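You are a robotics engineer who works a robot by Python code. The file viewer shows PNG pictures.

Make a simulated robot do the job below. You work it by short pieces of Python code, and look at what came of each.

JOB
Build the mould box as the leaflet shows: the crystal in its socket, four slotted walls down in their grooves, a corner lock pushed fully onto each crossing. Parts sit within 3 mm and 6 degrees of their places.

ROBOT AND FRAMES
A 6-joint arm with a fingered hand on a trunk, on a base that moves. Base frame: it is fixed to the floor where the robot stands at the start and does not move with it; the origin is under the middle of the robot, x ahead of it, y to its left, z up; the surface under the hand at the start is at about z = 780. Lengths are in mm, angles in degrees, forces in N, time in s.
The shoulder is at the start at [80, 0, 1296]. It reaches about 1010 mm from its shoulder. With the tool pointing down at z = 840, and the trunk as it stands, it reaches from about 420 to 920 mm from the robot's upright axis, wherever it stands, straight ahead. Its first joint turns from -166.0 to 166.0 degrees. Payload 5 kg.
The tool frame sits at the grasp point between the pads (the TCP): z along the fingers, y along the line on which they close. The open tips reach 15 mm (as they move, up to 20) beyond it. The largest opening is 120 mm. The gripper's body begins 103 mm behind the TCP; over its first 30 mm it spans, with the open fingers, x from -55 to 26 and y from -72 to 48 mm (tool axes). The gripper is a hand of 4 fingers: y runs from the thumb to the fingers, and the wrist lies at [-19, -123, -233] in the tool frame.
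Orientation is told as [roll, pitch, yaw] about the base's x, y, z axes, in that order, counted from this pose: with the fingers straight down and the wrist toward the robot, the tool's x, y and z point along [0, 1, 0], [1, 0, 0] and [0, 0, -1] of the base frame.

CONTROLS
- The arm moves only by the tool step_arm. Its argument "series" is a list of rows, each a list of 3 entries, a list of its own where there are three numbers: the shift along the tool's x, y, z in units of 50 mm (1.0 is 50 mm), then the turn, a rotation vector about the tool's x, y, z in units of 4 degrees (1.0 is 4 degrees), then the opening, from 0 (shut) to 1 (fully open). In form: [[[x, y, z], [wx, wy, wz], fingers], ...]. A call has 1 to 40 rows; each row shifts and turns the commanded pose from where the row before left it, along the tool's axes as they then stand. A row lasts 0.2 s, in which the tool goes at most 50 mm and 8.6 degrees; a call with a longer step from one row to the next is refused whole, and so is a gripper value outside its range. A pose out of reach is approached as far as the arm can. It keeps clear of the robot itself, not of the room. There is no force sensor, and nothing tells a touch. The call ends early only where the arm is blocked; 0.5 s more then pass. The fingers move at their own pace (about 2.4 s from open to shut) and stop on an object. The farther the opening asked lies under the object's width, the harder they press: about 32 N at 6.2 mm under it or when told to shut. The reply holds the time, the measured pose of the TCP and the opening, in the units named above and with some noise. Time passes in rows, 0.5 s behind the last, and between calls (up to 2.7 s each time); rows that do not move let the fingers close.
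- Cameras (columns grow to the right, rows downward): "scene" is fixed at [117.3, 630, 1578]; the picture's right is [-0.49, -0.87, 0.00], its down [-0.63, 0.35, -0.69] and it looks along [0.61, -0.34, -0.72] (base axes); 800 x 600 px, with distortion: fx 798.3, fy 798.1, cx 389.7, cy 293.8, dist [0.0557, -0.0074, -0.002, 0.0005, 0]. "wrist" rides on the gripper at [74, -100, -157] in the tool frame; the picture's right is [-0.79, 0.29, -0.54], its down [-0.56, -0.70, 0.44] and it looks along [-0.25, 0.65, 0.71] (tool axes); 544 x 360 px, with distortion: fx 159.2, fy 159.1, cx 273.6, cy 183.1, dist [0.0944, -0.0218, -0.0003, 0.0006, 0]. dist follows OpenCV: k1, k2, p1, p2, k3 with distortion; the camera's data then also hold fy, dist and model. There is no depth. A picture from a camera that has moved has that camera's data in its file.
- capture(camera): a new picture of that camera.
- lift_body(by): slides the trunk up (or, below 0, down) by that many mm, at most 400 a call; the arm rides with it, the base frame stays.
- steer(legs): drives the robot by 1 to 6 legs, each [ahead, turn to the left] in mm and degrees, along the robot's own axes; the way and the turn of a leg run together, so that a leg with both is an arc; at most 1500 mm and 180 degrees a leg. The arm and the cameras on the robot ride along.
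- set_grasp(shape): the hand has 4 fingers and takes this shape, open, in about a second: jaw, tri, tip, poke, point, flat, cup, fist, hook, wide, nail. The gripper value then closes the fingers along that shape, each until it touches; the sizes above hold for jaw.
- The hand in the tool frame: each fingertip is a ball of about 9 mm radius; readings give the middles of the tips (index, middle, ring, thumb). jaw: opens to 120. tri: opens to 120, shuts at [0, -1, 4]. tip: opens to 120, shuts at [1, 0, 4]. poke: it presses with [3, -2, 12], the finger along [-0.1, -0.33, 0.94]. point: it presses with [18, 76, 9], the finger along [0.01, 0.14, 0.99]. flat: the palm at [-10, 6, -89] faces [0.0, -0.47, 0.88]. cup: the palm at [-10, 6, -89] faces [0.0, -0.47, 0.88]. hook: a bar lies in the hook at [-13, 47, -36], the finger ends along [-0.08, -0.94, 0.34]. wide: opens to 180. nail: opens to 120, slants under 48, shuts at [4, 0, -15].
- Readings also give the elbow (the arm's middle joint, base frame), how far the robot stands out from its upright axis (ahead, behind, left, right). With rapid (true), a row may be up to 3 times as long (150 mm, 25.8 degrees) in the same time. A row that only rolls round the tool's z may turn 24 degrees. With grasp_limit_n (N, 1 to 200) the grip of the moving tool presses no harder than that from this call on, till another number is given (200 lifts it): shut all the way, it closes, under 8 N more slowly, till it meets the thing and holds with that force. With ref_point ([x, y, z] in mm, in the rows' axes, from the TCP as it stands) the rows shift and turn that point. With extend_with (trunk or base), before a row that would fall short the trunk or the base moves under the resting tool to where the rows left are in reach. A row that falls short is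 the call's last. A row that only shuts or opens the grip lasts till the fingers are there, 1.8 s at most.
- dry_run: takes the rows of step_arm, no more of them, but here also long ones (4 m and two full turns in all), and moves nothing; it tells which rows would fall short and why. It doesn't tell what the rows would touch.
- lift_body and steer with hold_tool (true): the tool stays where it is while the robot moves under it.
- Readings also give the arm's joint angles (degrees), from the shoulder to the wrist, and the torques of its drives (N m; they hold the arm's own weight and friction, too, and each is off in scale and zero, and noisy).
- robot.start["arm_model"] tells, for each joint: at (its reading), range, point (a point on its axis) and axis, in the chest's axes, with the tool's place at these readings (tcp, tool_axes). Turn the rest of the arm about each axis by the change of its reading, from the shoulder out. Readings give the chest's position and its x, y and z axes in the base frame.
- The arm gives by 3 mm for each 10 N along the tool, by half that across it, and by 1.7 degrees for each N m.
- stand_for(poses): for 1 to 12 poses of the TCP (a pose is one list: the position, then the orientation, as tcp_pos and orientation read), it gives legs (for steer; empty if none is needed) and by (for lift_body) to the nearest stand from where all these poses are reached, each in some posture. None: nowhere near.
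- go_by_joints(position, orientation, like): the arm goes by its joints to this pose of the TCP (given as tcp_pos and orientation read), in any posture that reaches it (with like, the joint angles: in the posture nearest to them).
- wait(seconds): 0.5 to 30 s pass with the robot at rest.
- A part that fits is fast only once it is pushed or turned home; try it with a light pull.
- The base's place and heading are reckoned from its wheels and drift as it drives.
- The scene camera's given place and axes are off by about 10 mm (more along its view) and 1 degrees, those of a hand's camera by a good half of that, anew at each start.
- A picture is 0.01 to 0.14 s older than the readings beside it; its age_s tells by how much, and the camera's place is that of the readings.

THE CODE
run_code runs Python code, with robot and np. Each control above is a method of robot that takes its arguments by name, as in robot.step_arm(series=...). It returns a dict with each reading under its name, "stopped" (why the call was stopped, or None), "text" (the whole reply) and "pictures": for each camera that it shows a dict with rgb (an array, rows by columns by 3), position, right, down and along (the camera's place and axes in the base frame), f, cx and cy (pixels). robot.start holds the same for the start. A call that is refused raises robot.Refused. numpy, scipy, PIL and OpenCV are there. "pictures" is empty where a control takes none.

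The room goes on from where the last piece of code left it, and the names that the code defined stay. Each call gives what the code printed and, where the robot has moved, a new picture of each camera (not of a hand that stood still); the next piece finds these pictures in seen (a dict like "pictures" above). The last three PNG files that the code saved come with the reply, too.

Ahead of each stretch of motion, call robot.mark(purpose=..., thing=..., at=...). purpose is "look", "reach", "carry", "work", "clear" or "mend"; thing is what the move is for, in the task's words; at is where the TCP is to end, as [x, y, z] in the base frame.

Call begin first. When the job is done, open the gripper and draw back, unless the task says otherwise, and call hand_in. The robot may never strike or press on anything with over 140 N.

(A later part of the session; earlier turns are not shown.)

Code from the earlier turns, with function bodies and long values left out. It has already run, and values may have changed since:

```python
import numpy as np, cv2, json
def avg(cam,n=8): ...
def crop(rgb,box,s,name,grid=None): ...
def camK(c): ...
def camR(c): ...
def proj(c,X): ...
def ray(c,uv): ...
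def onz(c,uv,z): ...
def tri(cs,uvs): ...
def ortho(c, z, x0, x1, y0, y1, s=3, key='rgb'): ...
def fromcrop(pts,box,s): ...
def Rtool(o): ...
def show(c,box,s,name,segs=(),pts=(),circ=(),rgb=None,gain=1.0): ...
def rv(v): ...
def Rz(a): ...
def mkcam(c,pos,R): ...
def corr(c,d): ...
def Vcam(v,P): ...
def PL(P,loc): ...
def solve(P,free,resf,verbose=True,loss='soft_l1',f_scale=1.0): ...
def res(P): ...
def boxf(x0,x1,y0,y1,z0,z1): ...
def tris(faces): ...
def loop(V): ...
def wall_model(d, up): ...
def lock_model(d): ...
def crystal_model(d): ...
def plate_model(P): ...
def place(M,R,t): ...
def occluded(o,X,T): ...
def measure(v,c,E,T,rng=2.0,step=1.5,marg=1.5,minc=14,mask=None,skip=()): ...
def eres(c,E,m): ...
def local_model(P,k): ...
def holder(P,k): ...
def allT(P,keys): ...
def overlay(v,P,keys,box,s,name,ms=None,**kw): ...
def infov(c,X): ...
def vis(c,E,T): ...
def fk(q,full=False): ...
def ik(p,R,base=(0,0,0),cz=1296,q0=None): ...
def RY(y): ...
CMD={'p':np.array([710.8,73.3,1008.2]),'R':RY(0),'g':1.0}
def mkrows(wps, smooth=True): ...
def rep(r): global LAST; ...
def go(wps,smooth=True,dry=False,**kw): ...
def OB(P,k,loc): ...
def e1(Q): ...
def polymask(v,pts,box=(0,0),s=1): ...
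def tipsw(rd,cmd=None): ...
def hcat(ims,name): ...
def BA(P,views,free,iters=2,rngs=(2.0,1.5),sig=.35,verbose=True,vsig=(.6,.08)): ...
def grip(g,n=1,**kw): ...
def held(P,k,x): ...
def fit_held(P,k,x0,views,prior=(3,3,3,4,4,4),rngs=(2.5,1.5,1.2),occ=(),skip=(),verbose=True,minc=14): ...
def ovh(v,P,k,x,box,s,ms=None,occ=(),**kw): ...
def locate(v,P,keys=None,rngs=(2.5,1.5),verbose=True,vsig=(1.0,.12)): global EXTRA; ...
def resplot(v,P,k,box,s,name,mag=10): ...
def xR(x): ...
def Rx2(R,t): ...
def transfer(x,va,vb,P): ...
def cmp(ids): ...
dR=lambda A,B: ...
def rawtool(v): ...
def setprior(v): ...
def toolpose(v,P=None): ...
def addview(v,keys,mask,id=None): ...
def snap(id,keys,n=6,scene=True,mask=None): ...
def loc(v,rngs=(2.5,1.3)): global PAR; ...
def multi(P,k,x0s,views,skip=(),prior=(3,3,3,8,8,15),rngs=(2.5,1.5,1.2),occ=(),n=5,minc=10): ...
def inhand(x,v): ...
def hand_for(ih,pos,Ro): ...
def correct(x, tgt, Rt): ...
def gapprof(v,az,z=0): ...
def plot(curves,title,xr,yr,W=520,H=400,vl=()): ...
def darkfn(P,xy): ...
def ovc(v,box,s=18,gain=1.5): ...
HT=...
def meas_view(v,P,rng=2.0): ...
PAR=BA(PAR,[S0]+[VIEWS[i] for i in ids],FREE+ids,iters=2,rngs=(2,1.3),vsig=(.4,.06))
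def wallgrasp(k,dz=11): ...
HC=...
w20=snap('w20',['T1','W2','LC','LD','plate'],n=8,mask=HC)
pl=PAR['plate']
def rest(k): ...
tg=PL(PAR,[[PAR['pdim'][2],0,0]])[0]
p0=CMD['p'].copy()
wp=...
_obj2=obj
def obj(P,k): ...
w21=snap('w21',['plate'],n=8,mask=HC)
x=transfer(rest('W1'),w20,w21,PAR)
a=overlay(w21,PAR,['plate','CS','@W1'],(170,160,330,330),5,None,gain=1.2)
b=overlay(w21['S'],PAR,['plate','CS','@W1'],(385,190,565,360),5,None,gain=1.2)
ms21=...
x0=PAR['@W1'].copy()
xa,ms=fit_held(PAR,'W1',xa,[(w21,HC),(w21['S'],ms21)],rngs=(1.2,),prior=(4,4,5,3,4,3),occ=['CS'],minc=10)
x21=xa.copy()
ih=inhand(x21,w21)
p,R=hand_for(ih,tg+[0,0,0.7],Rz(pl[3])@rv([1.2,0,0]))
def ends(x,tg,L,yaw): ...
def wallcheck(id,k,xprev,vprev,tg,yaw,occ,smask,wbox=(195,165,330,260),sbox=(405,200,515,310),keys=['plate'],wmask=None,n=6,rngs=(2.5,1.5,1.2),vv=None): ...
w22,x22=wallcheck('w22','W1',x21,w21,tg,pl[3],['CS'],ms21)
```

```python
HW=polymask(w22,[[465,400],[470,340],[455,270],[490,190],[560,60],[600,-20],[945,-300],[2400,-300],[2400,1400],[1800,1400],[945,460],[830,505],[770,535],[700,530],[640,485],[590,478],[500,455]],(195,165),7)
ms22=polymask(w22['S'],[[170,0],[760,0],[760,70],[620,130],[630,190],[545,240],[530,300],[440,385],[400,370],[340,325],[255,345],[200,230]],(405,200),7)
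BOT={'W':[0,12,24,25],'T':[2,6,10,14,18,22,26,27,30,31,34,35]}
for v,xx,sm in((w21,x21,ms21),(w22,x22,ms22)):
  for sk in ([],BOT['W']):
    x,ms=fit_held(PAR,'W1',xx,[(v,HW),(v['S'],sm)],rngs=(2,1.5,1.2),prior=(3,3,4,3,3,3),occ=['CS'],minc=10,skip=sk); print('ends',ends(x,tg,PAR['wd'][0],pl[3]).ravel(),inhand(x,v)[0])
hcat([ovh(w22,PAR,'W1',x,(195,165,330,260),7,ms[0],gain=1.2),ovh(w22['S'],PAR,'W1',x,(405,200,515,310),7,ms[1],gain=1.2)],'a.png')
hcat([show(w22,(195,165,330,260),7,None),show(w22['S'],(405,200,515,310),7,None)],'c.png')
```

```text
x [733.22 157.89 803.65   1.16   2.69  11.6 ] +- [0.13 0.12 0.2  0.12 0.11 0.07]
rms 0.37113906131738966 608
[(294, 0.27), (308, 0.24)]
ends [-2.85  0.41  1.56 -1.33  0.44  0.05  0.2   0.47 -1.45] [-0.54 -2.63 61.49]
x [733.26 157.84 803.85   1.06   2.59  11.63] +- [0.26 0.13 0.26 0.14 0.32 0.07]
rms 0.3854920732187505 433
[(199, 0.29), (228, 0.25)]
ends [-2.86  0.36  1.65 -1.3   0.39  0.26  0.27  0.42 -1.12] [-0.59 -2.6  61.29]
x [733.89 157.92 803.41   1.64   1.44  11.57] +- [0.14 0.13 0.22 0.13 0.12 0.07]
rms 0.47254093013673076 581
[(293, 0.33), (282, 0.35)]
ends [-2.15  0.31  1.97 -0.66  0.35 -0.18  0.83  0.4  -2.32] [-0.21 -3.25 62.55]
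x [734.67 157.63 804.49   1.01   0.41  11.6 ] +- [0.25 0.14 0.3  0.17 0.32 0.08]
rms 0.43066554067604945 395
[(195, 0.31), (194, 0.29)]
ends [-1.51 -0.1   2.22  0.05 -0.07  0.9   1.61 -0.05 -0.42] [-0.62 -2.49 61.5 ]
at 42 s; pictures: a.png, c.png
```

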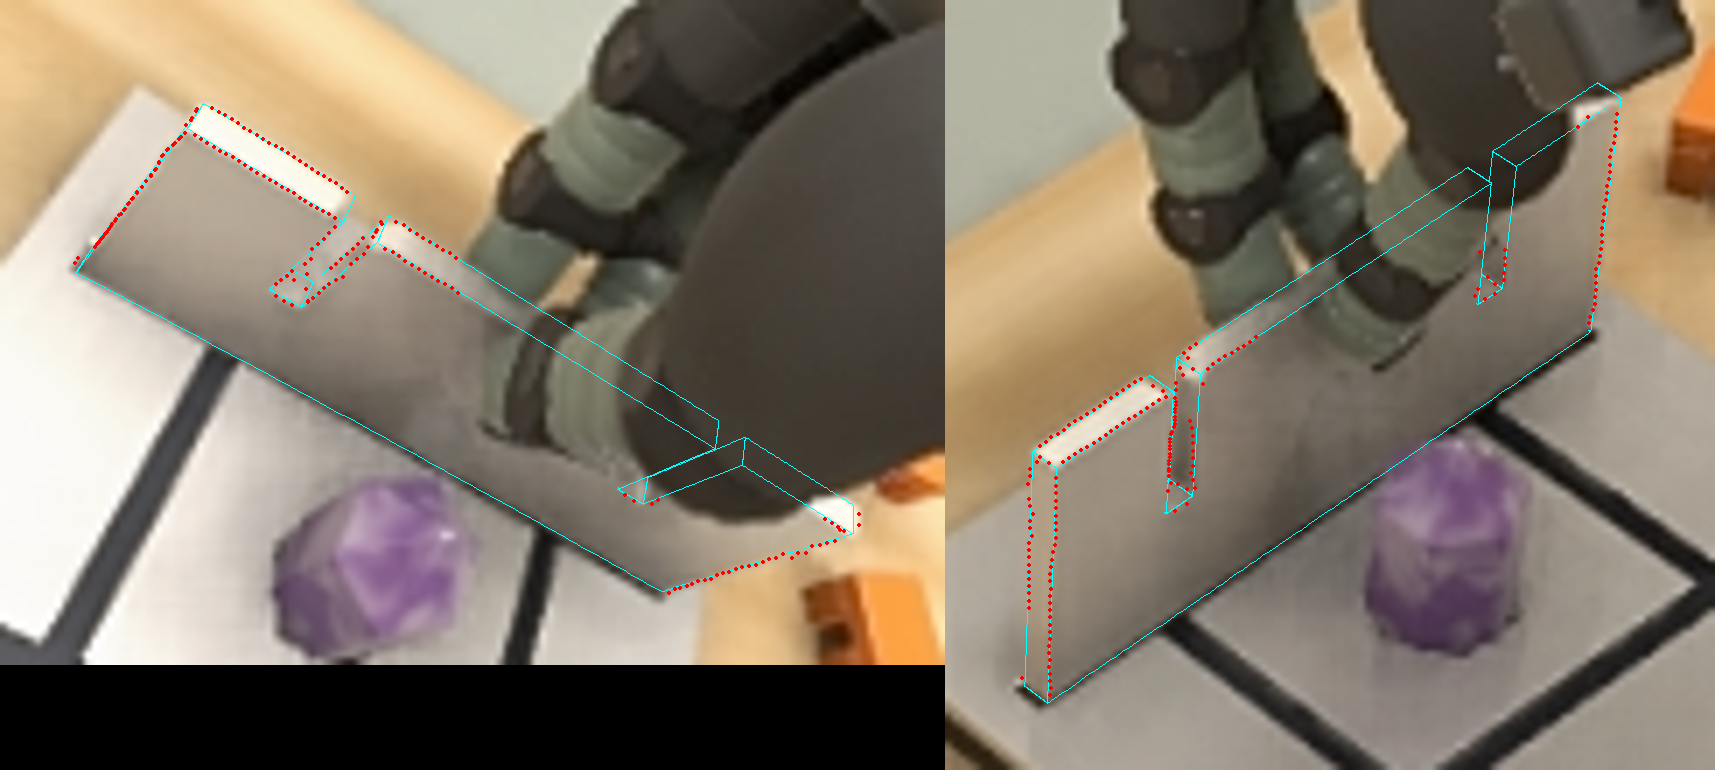

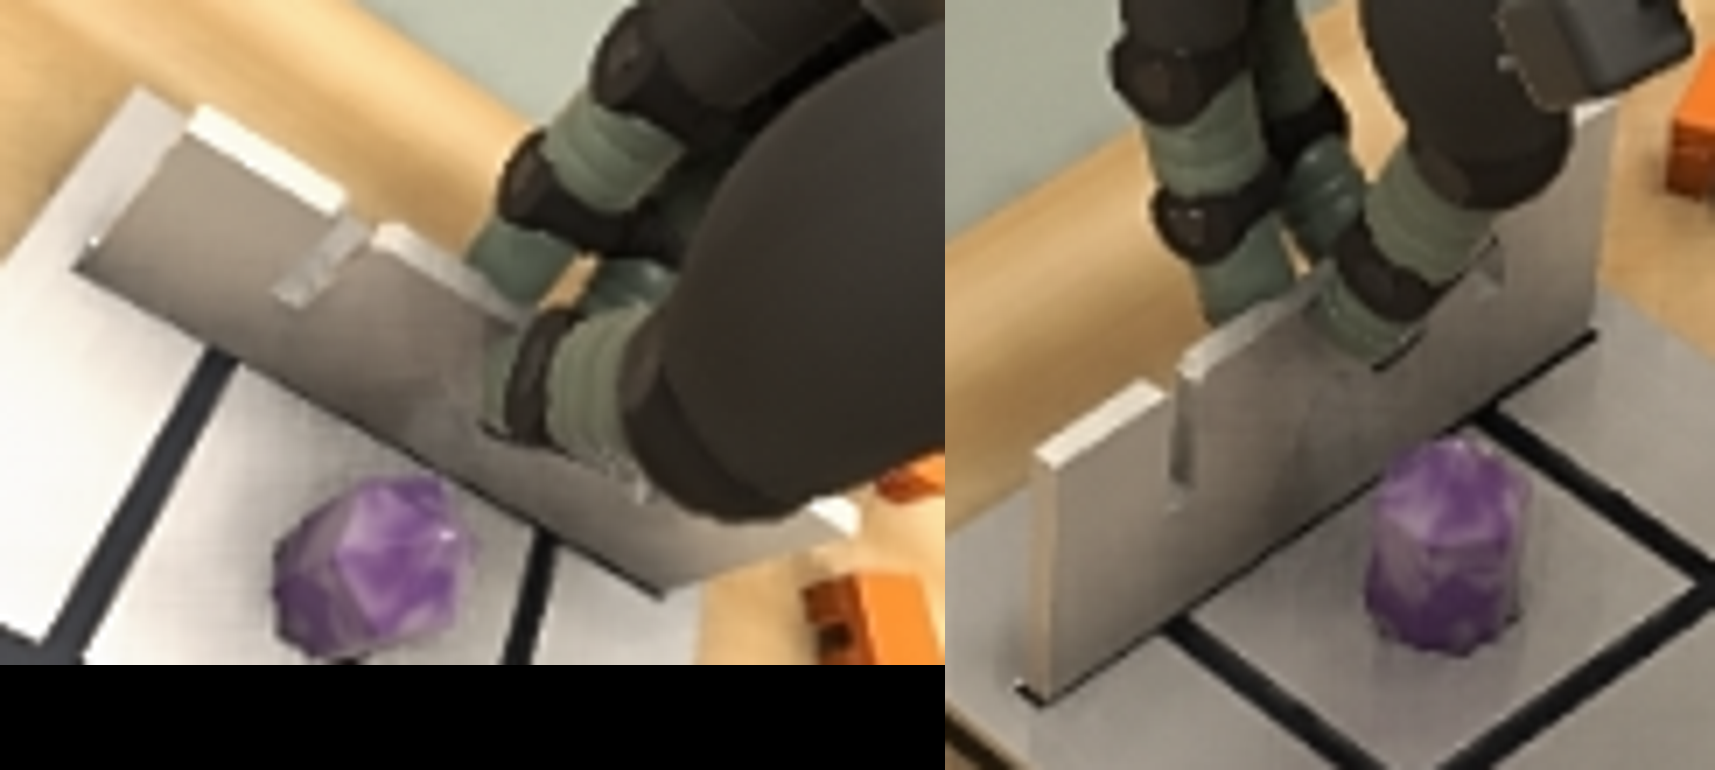

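```python
x22=x.copy()
def wallcheck(id,k,xprev,vprev,tg,yaw,occ,smask,wbox=(195,165,330,260),sbox=(405,200,515,310),keys=['plate'],wmask=None,n=6,rngs=(2,1.5,1.2),vv=None,skipbot=True,s=7):
    wm=HW if wmask is None else wmask
    v=snap(id,list(keys),n=n,mask=wm) if vv is None else vv
    PAR['@'+k]=transfer(xprev,vprev,v,PAR); v['occ']=list(dict.fromkeys(['plate','@'+k]+list(occ)+list(keys))); loc(v)
    x0=transfer(xprev,vprev,v,PAR); L=PAR['wd' if k[0]=='W' else 'td'][0]; print('carried',x0,ends(x0,tg,L,yaw).ravel())
    x,ms=fit_held(PAR,k,x0,[(v,wm),(v['S'],smask)],rngs=rngs,prior=(3,3,4,3,3,3),occ=occ,minc=10,skip=BOT[k[0]] if skipbot else ())
    PAR['@'+k]=x; print('ends',ends(x,tg,L,yaw).ravel()); print('in hand',inhand(x,v)[0])
    hcat([ovh(v,PAR,k,x,wbox,s,ms[0],gain=1.2,occ=occ),ovh(v['S'],PAR,k,x,sbox,s,ms[1],gain=1.2,occ=occ)],'a.png')
    hcat([show(v,wbox,s,None),show(v['S'],sbox,s,None)],'b.png')
    return v,x
p,R=correct(x22,tg+[0,0,0.8],Rz(pl[3])@rv([0.4,0.2,0])); print(p-CMD['p'],dR(R,CMD['R']))
r=go([(p,R,None,1)])
w23,x23=wallcheck('w23','W1',x22,w22,tg,pl[3],['CS'],ms22)
```

```text
[-0.39  0.68 -0.11] [-0.56 -0.32 -1.2 ]
t 42.3 stopped None tcp [733.3, 159.0, 867.2] [-0.6, -2.4, 8.0] err [-0.63  0.34  1.41] [-0.23  0.4   0.02] width 0.1
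   tips [[11.8, 8.2, 5.2], [-11.8, 8.9, 4.7], [-33.3, -5.0, -77.1], [0.0, -9.6, 4.3]] q [-13.2, 28.2, 0.0, 92.3, -3.7, -81.2, 4.2] tau [0.15, 24.0, 2.48, 7.72, -0.25, 1.35, 0.03] chest [0.7, -0.5, 1296.8]
w23 [-0.18 -0.08 -0.26 -0.01  0.02  0.08] +- [0.24 0.21 0.15 0.05 0.05 0.04]
rms 0.29665294541307785 667
w23 {'plate': (661, 0.18)}
tool-cmd [-0.08  0.2   2.03] [-0.09  0.24  0.06]
carried [734.29 157.76 806.28   0.3    0.24  10.25] [-0.1   0.12  3.08 -0.3   0.12  2.69 -0.5   0.12  2.29]
x [734.37 157.77 806.69   0.24  -0.34  10.23] +- [0.25 0.14 0.32 0.18 0.31 0.08]
rms 0.3810948820023 394
[(188, 0.25), (200, 0.27)]
ends [ 0.01  0.12  3.41 -0.21  0.12  3.1  -0.44  0.12  2.79]
in hand [-0.63 -2.38 61.09]
at 42 s; pictures: scene, wrist, a.png, b.png
```

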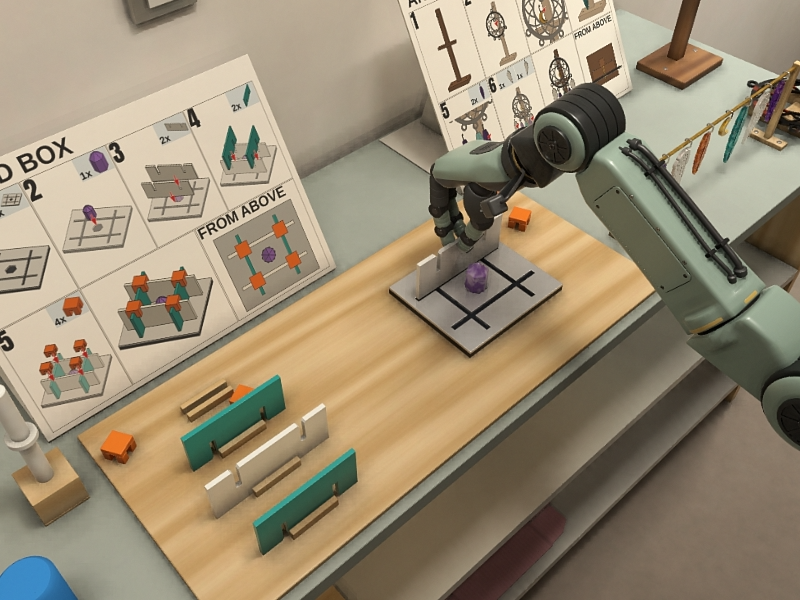

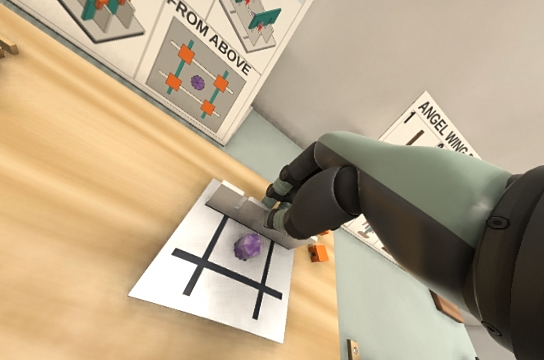

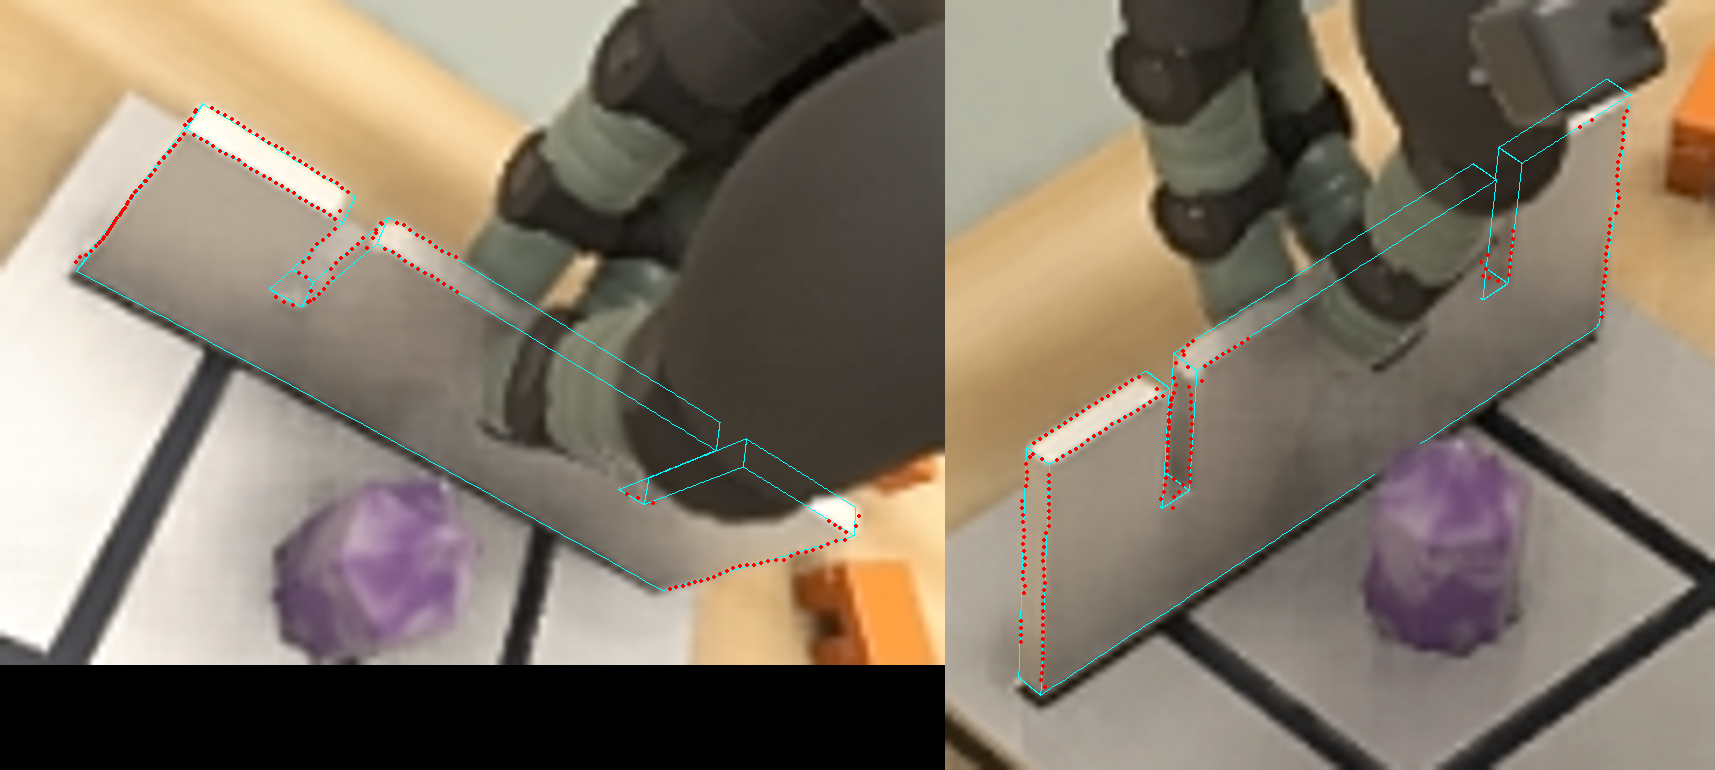

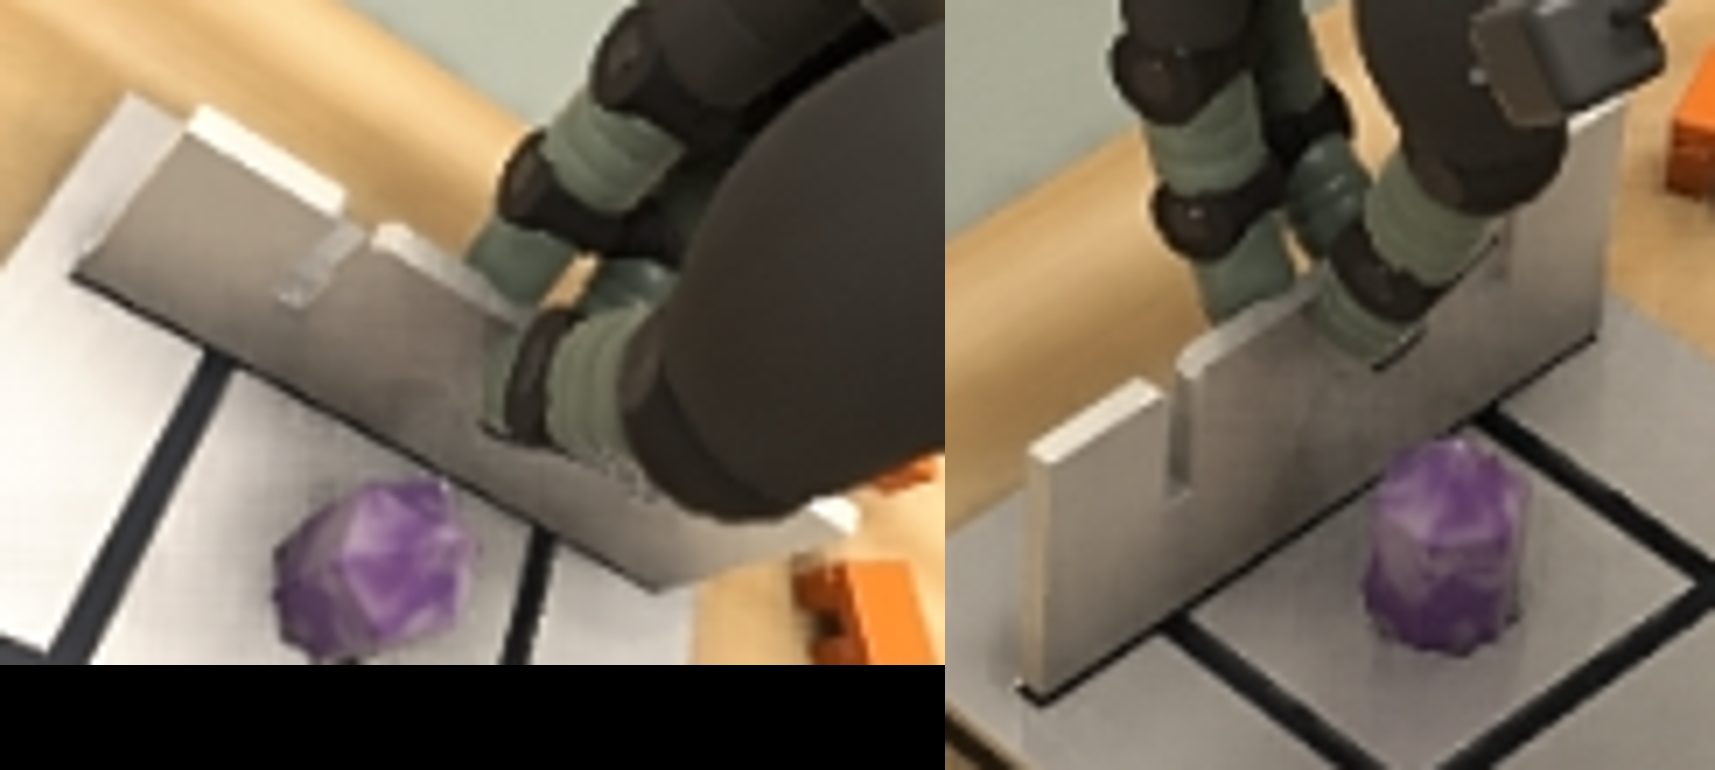

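```python
r=go([(CMD['p']+[0.2,0,-6.5],Rz(0.08)@CMD['R'],None,3)])
w24,x24=wallcheck('w24','W1',x23,w23,tg,pl[3],['CS'],ms22)
```

```text
t 43.2 stopped None tcp [735.1, 157.9, 860.1] [-0.6, -2.4, 8.0] err [ 0.97 -0.76  0.81] [-0.23  0.4  -0.06] width 0.1
   tips [[11.8, 8.2, 5.2], [-11.8, 8.9, 4.7], [-33.3, -5.0, -77.1], [0.0, -9.6, 4.3]] q [-13.2, 27.9, 0.0, 91.6, -3.7, -80.1, 4.2] tau [-0.48, 22.35, 2.72, 6.84, -0.12, 1.23, 0.03] chest [0.6, -0.5, 1296.8]
w24 [-0.49 -0.01 -0.57 -0.03 -0.01  0.1 ] +- [0.24 0.2  0.14 0.05 0.05 0.04]
rms 0.31286773589110495 685
w24 {'plate': (679, 0.19)}
tool-cmd [0.43 0.48 2.09] [-0.08  0.25 -0.02]
carried [735.06 158.07 800.26   0.25  -0.33  10.24] [ 0.74  0.29 -3.    0.52  0.29 -3.34  0.31  0.29 -3.67]
x [734.36 157.83 800.52   0.07   0.43  10.44] +- [0.25 0.14 0.3  0.16 0.31 0.08]
rms 0.41950400437145446 412
[(192, 0.29), (214, 0.31)]
ends [-0.26  0.18 -2.98 -0.22  0.18 -3.07 -0.17  0.18 -3.17]
in hand [-0.77 -3.1  60.8 ]
at 43 s; pictures: scene, wrist, a.png, b.png
```

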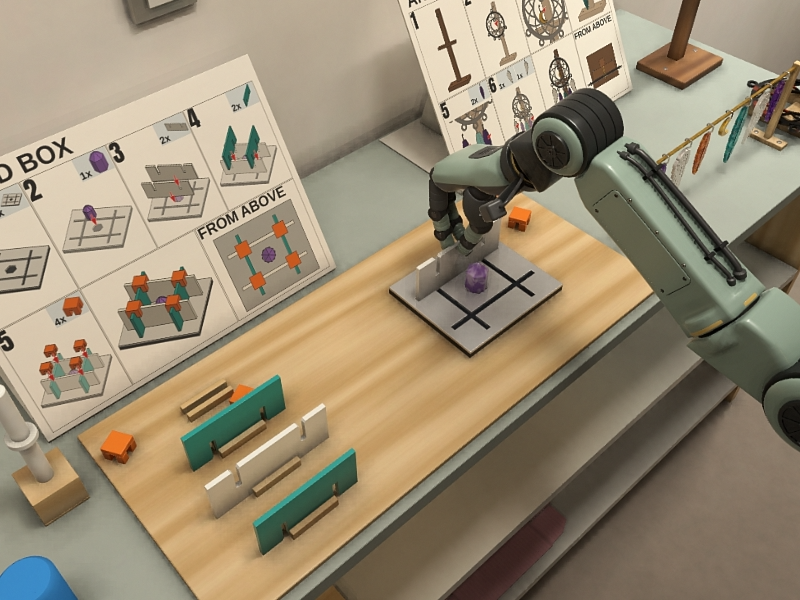

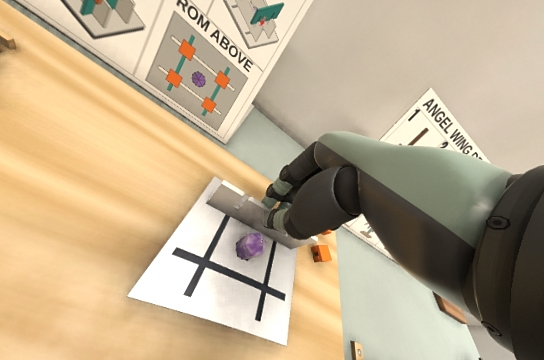

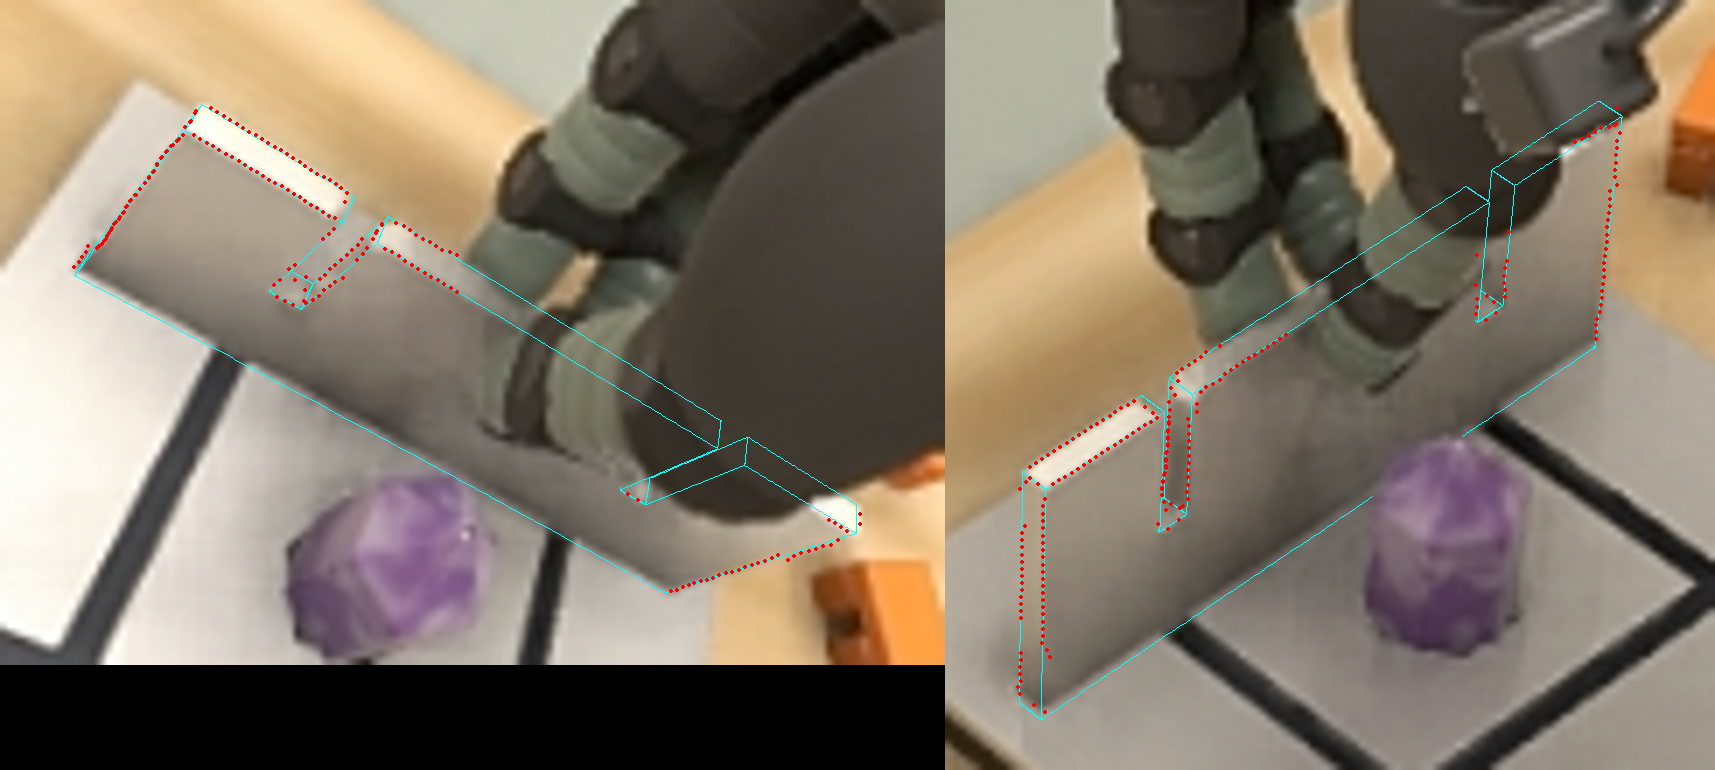

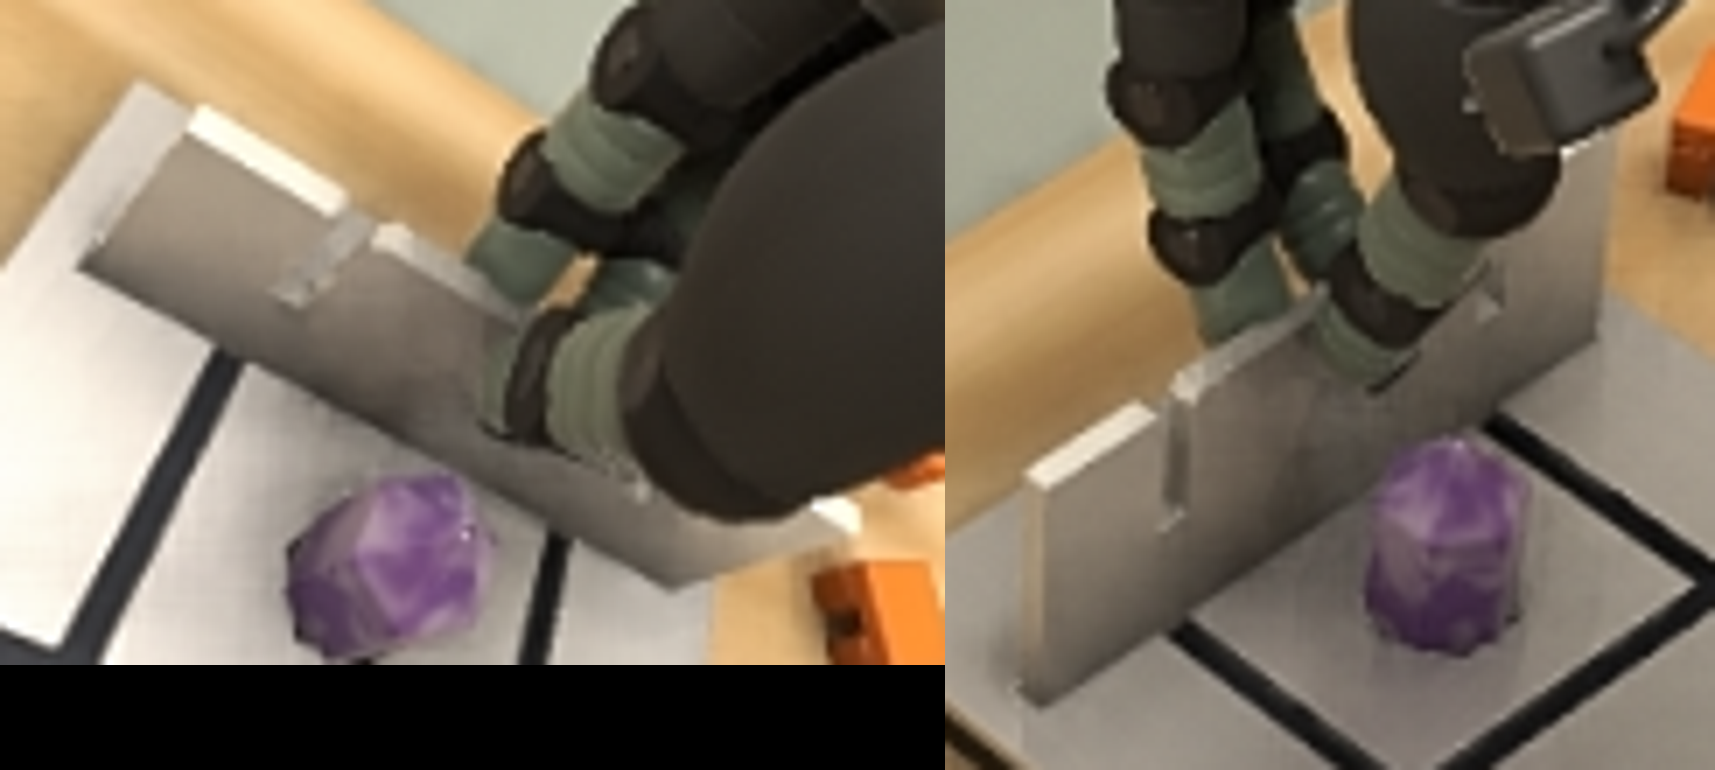

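```python
robot.mark(purpose='work',thing='white wall',at=(CMD['p']-[0,0,3]).round(1).tolist())
r=go([(CMD['p']+[0,0,-3.5],None,None,2)])
w25,x25=wallcheck('w25','W1',x24,w24,tg,pl[3],['CS'],ms22)
```

```text
t 44.0 stopped None tcp [735.4, 158.0, 859.7] [-0.5, -2.8, 8.2] err [ 1.27 -0.66  3.91] [-0.08  0.02  0.14] width 0.1
   tips [[11.8, 8.2, 5.2], [-11.8, 8.9, 4.7], [-33.3, -5.0, -77.1], [0.0, -9.6, 4.3]] q [-13.2, 27.8, 0.0, 91.5, -3.7, -79.7, 4.3] tau [-0.28, 18.25, 2.34, 4.16, -0.25, 0.56, 0.02] chest [-1.7, -1.3, 1295.7]
w25 [-0.06 -0.86 -0.92  0.04 -0.05  0.03] +- [0.24 0.2  0.14 0.05 0.05 0.04]
rms 0.3372313059367188 687
w25 {'plate': (681, 0.21)}
tool-cmd [0.54 0.57 5.25] [-0.06 -0.16 -0.03]
carried [734.92 157.94 800.18   0.02   0.02  10.42] [ 0.33  0.19 -3.38  0.36  0.19 -3.41  0.38  0.19 -3.44]
x [734.64 157.96 800.11   0.27   0.26  10.35] +- [0.26 0.14 0.29 0.16 0.32 0.08]
rms 0.45497562897664556 413
[(191, 0.31), (216, 0.34)]
ends [ 0.14  0.26 -3.12  0.08  0.26 -3.48  0.02  0.26 -3.83]
in hand [-0.72 -3.38 60.85]
at 44 s; pictures: scene, wrist, a.png, b.png
```

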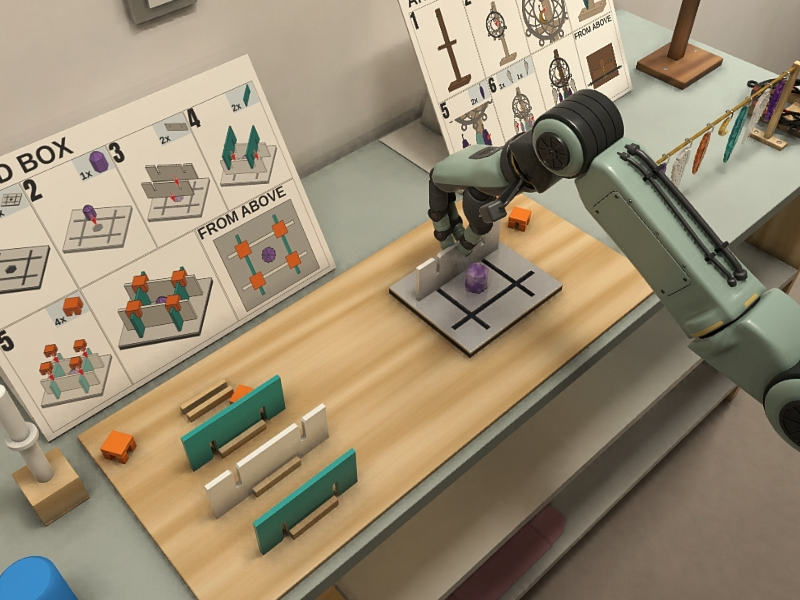

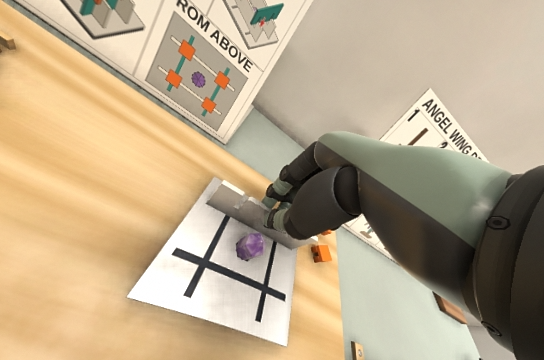

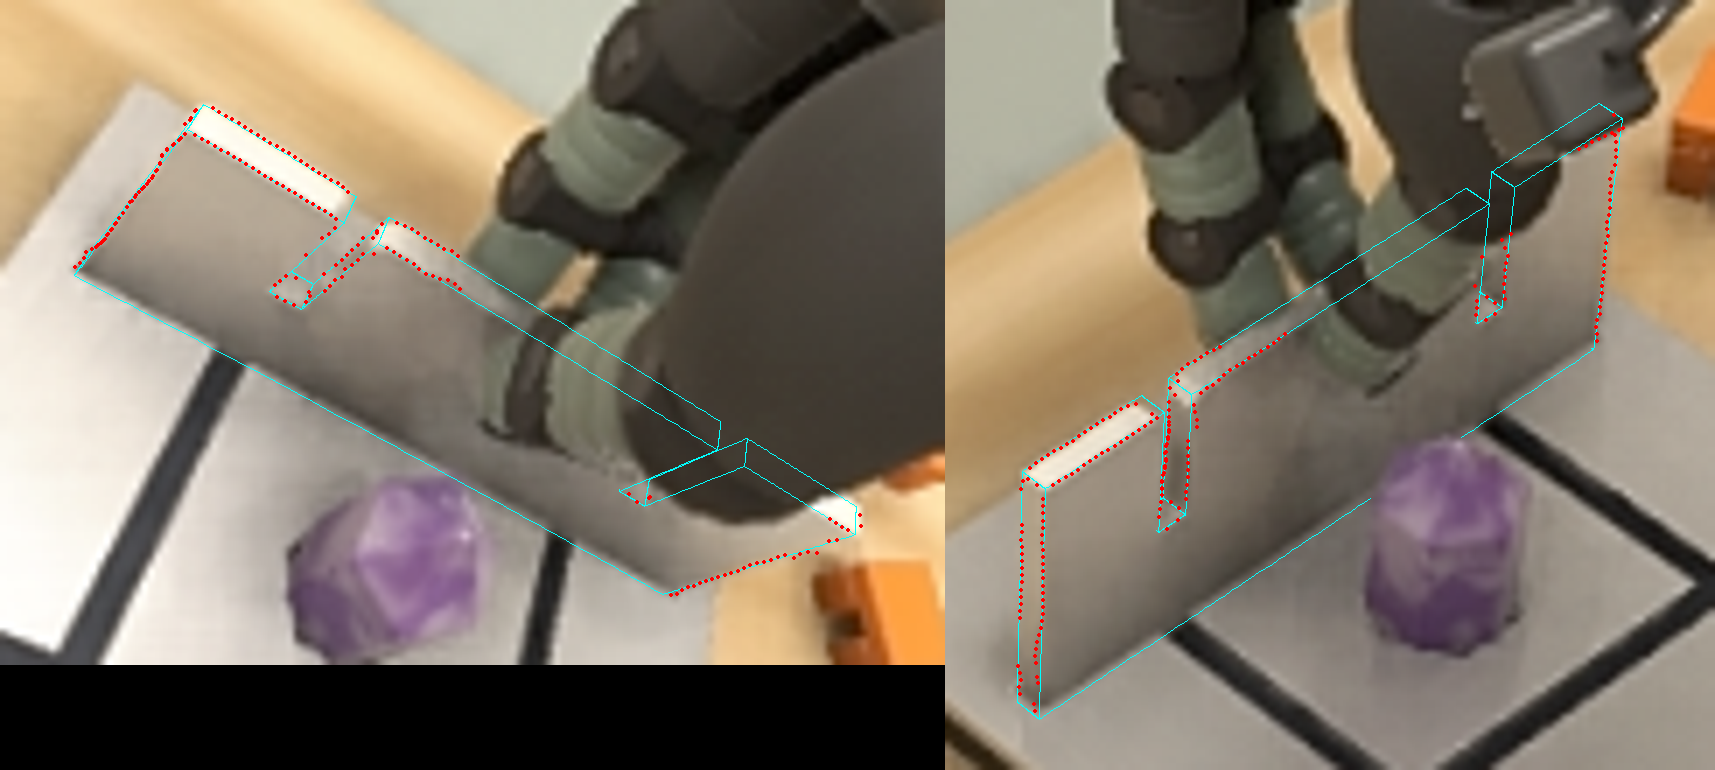

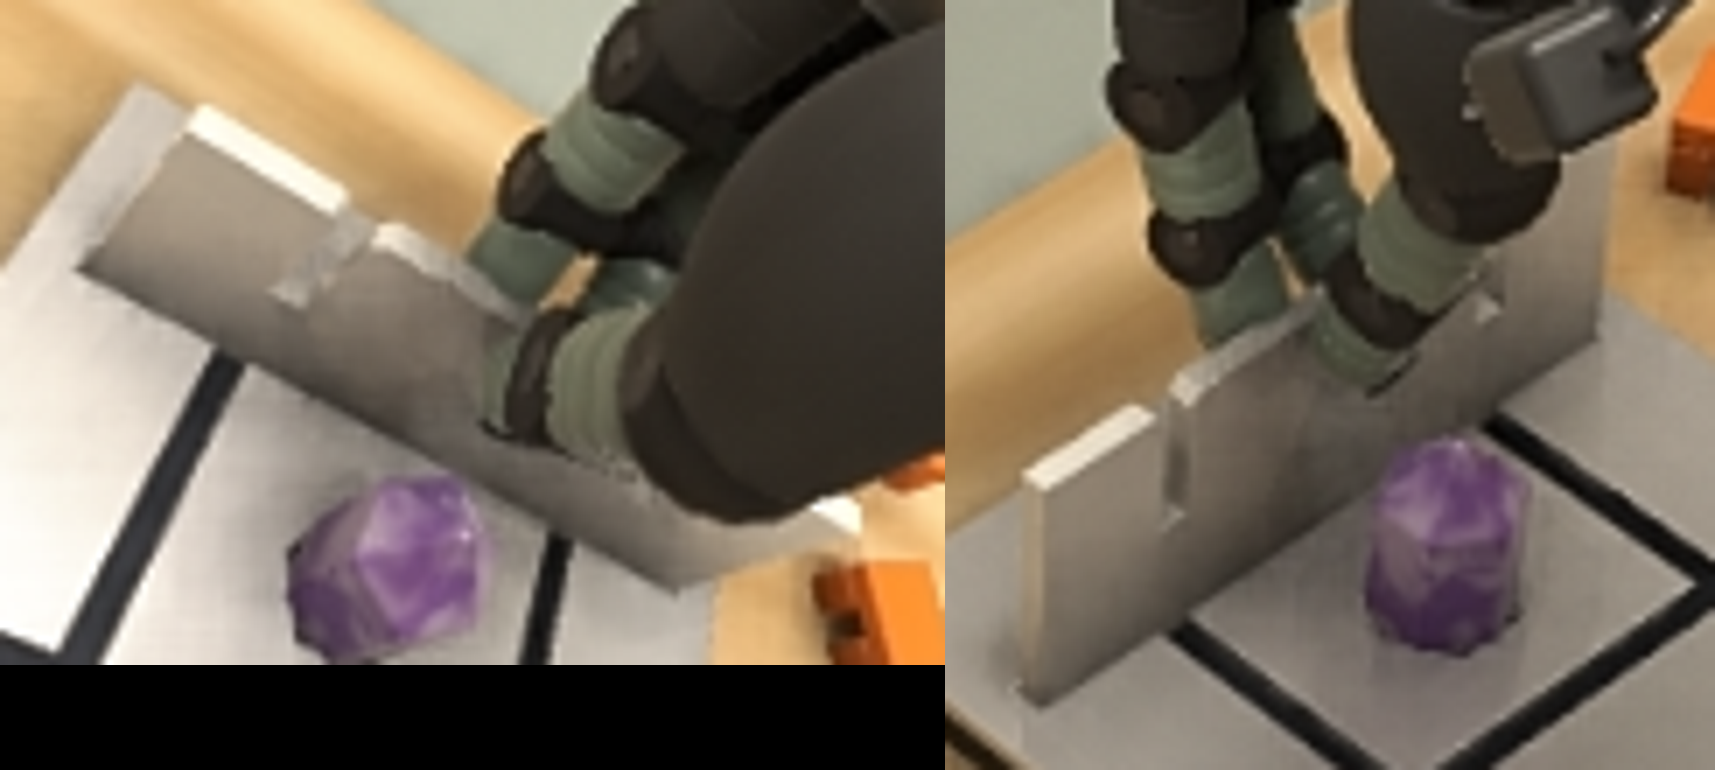

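```python
robot.mark(purpose='clear',thing='white wall',at=(CMD['p']+[0,0,30]).round(1).tolist())
p=CMD['p'].copy()
r=go([(p+[0.3,0,4],None,0.1,1),(p+[0.3,0,4.5],None,0.17,1.5),(p+[0,0,30],None,0.25,1.5)])
pg,Rg=wallgrasp('W2',12)
robot.mark(purpose='reach',thing='white wall',at=pg.round(1).tolist())
wp=[([715,205,897],RY(9),0.27,1.7),(pg+[6,-22,48],Rg,0.27,6.8),(pg+[0,0,28],None,0.25,1.3),(pg+[0,0,12],None,0.2,1),(pg,None,0.16,1.3)]
go(wp,dry=True); r=go(wp)
PAR['@W1']=np.r_[tg-[0,0,3.1],0,0,pl[3]]
w26=snap('w26',['T1','W2','T2','LC','LD','plate'],n=6,mask=HT); w26['occ']=w26['keys']+['@W1','CS']; loc(w26)
a=overlay(w26,PAR,['W2','T1','T2'],(180,150,320,280),6,None,gain=1.3)
b=overlay(w26['S'],PAR,['W2','T1'],(195,390,335,520),6,None,gain=1.3); hcat([a,b],'a.png')
```

```text
t 45.5 stopped None tcp [734.4, 158.1, 887.3] [-0.5, -2.7, 8.2] err [ 0.27 -0.56  1.51] [-0.09  0.11  0.14] width 29.6
   tips [[11.1, 24.3, 5.8], [-12.4, 23.5, 4.1], [-32.7, -9.3, -67.0], [0.0, -25.0, 3.3]] q [-13.2, 29.4, 0.0, 93.8, -3.7, -83.7, 4.0] tau [0.86, 24.25, 1.93, 6.76, -0.16, 1.2, -0.05] chest [0.3, -0.1, 1296.1]
14 every row is in reach
fingertips at the last pose, as now bent (base frame): [[616.0, 515.0, 837.0], [620.0, 492.0, 838.0], [591.0, 465.0, 909.0], [570.0, 495.0, 839.0]]
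t 48.8 stopped None tcp [594.2, 499.7, 842.0] [0.1, 0.0, 10.5] err [ 0.43  0.36 -0.05] [ 0.1   0.02 -0.01] width 17.6
   tips [[10.8, 16.2, 5.3], [-11.4, 18.1, 4.8], [-32.8, -7.9, -66.2], [0.7, -18.1, 3.5]] q [-49.2, 36.5, 0.0, 74.0, -22.4, -80.7, 36.3] tau [0.15, 26.09, 1.83, 7.71, -0.77, 1.09, -0.02] chest [0.2, 0.0, 1296.1]
w26 [ 0.2   0.13 -0.24 -0.03  0.01 -0.  ] +- [0.18 0.16 0.16 0.04 0.04 0.02]
rms 0.3536064991291175 820
w26 {'T1': (95, 0.34), 'W2': (95, 0.24), 'T2': (260, 0.21), 'LC': (52, 0.29), 'plate': (312, 0.33)}
tool-cmd [-0.18  0.15  0.06] [ 0.03 -0.16  0.09]
at 49 s; pictures: scene, wrist, a.png
```

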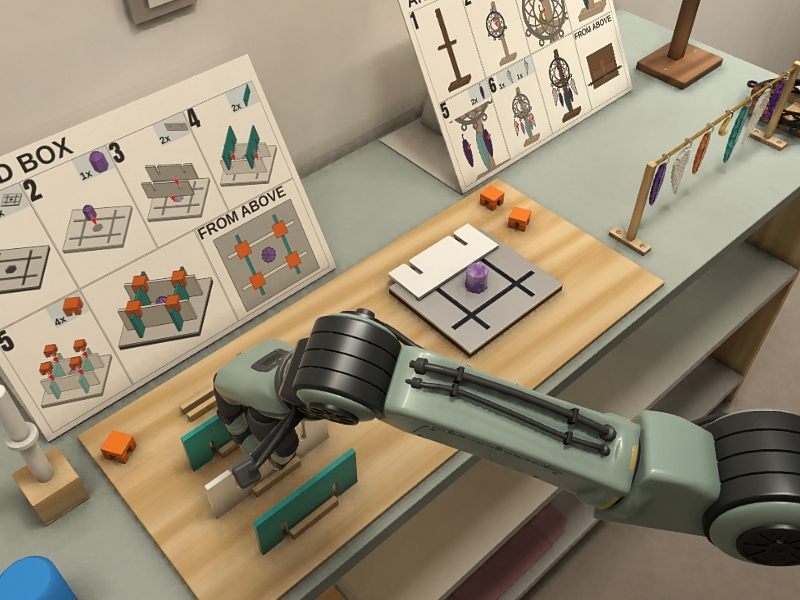

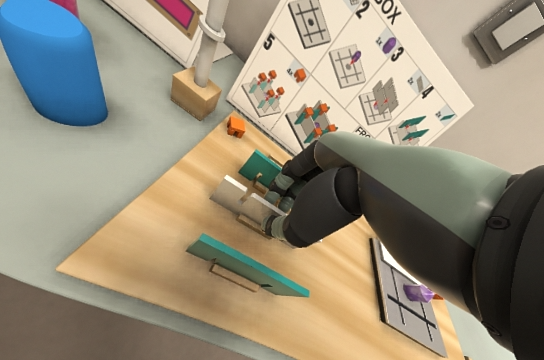

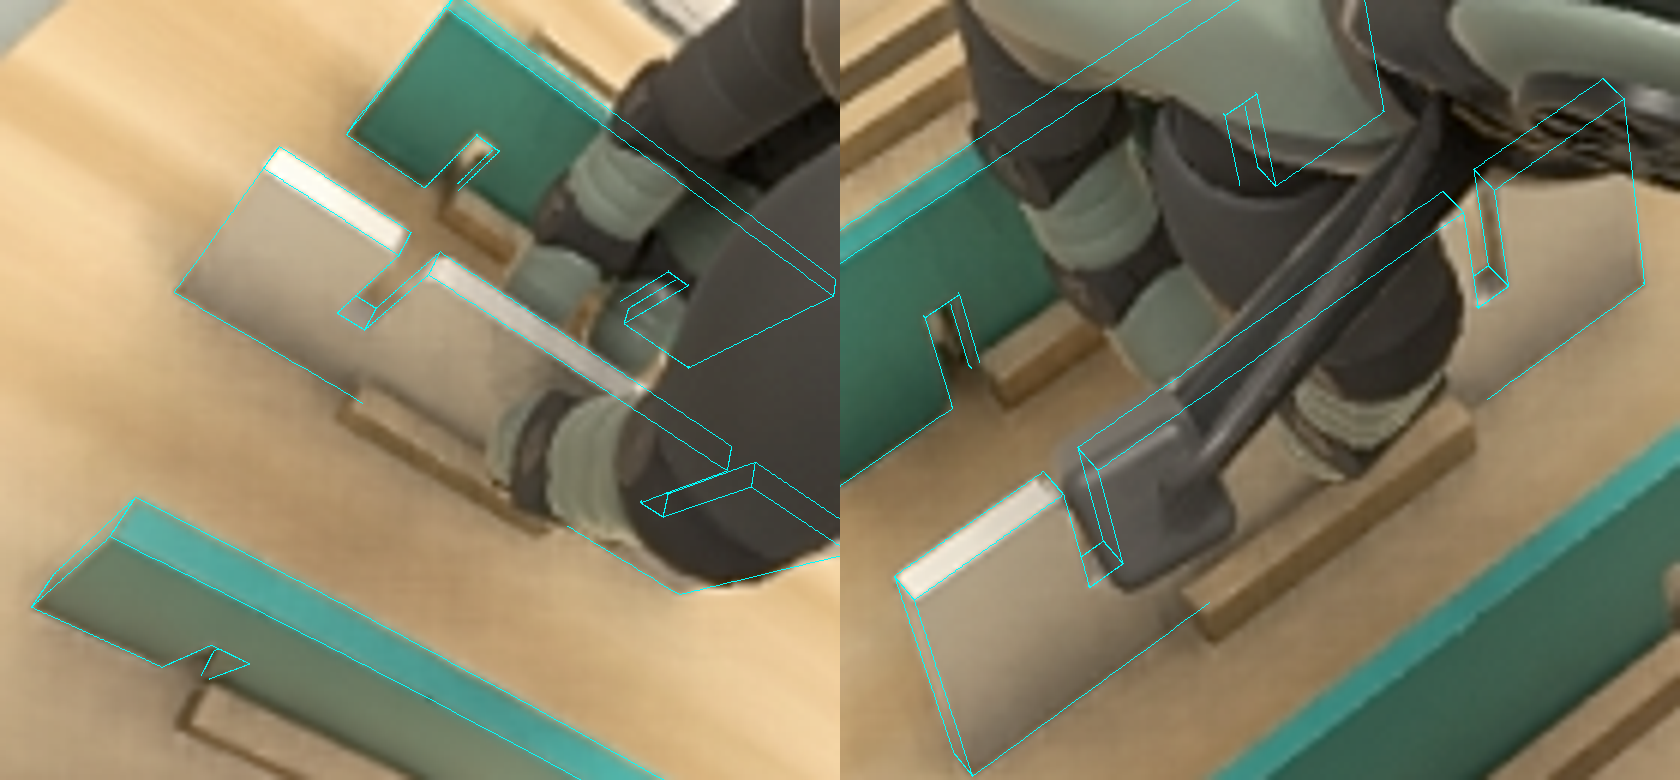

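```python
S26=avg('scene',6); S26['kind']='scene'
show(S26,(375,185,575,365),7,'b.png')
# lying pose: local z (up the wall) points to +x of the plate
def lying(x): # x: bottom edge centre (mid thickness) xyz, lean about length axis, roll, yaw
    return x
def heldL(P,k,x): return place(local_model(P,k),Rz(x[5])@rv([x[3],0,0])@rv([0,x[4],0]),x[:3])
cs=Vcam(S26,PAR)
pts=onz(cs,[[389.5,274],[468,223],[498,245],[419,296]],pl[2]+6); print((pts-pl[:3])@Rz(pl[3]))
x0=np.r_[PL(PAR,[[38,0,3]])[0],0,90,pl[3]]
held0=held; held=heldL
xl,ms=fit_held(PAR,'W1',x0,[(S26,None)],rngs=(4,3,2,1.2),prior=(5,5,.3,.5,.5,5),occ=['CS','plate'],minc=10)
print('local',(xl[:3]-pl[:3])@Rz(pl[3]),xl[5]-pl[3])
im=ovh(S26,PAR,'W1',xl,(380,210,510,310),10,ms[0]); im.save('a.png')
held=held0
show(w26,(355,225,460,360),8,'c.png');
```

```text
[[ 86.9   73.97   6.  ]
 [ 88.43 -75.87   6.  ]
 [ 28.89 -73.66   6.  ]
 [ 31.3   72.51   6.  ]]
x [731.33 157.36 806.66   0.17  89.42  10.18] +- [0.25 0.19 0.3  0.1  0.17 0.11]
rms 0.4428790269927114 474
[(468, 0.31)]
local [29.66  0.26  3.07] -0.22713906392491268
at 49 s; pictures: b.png, a.png, c.png
```

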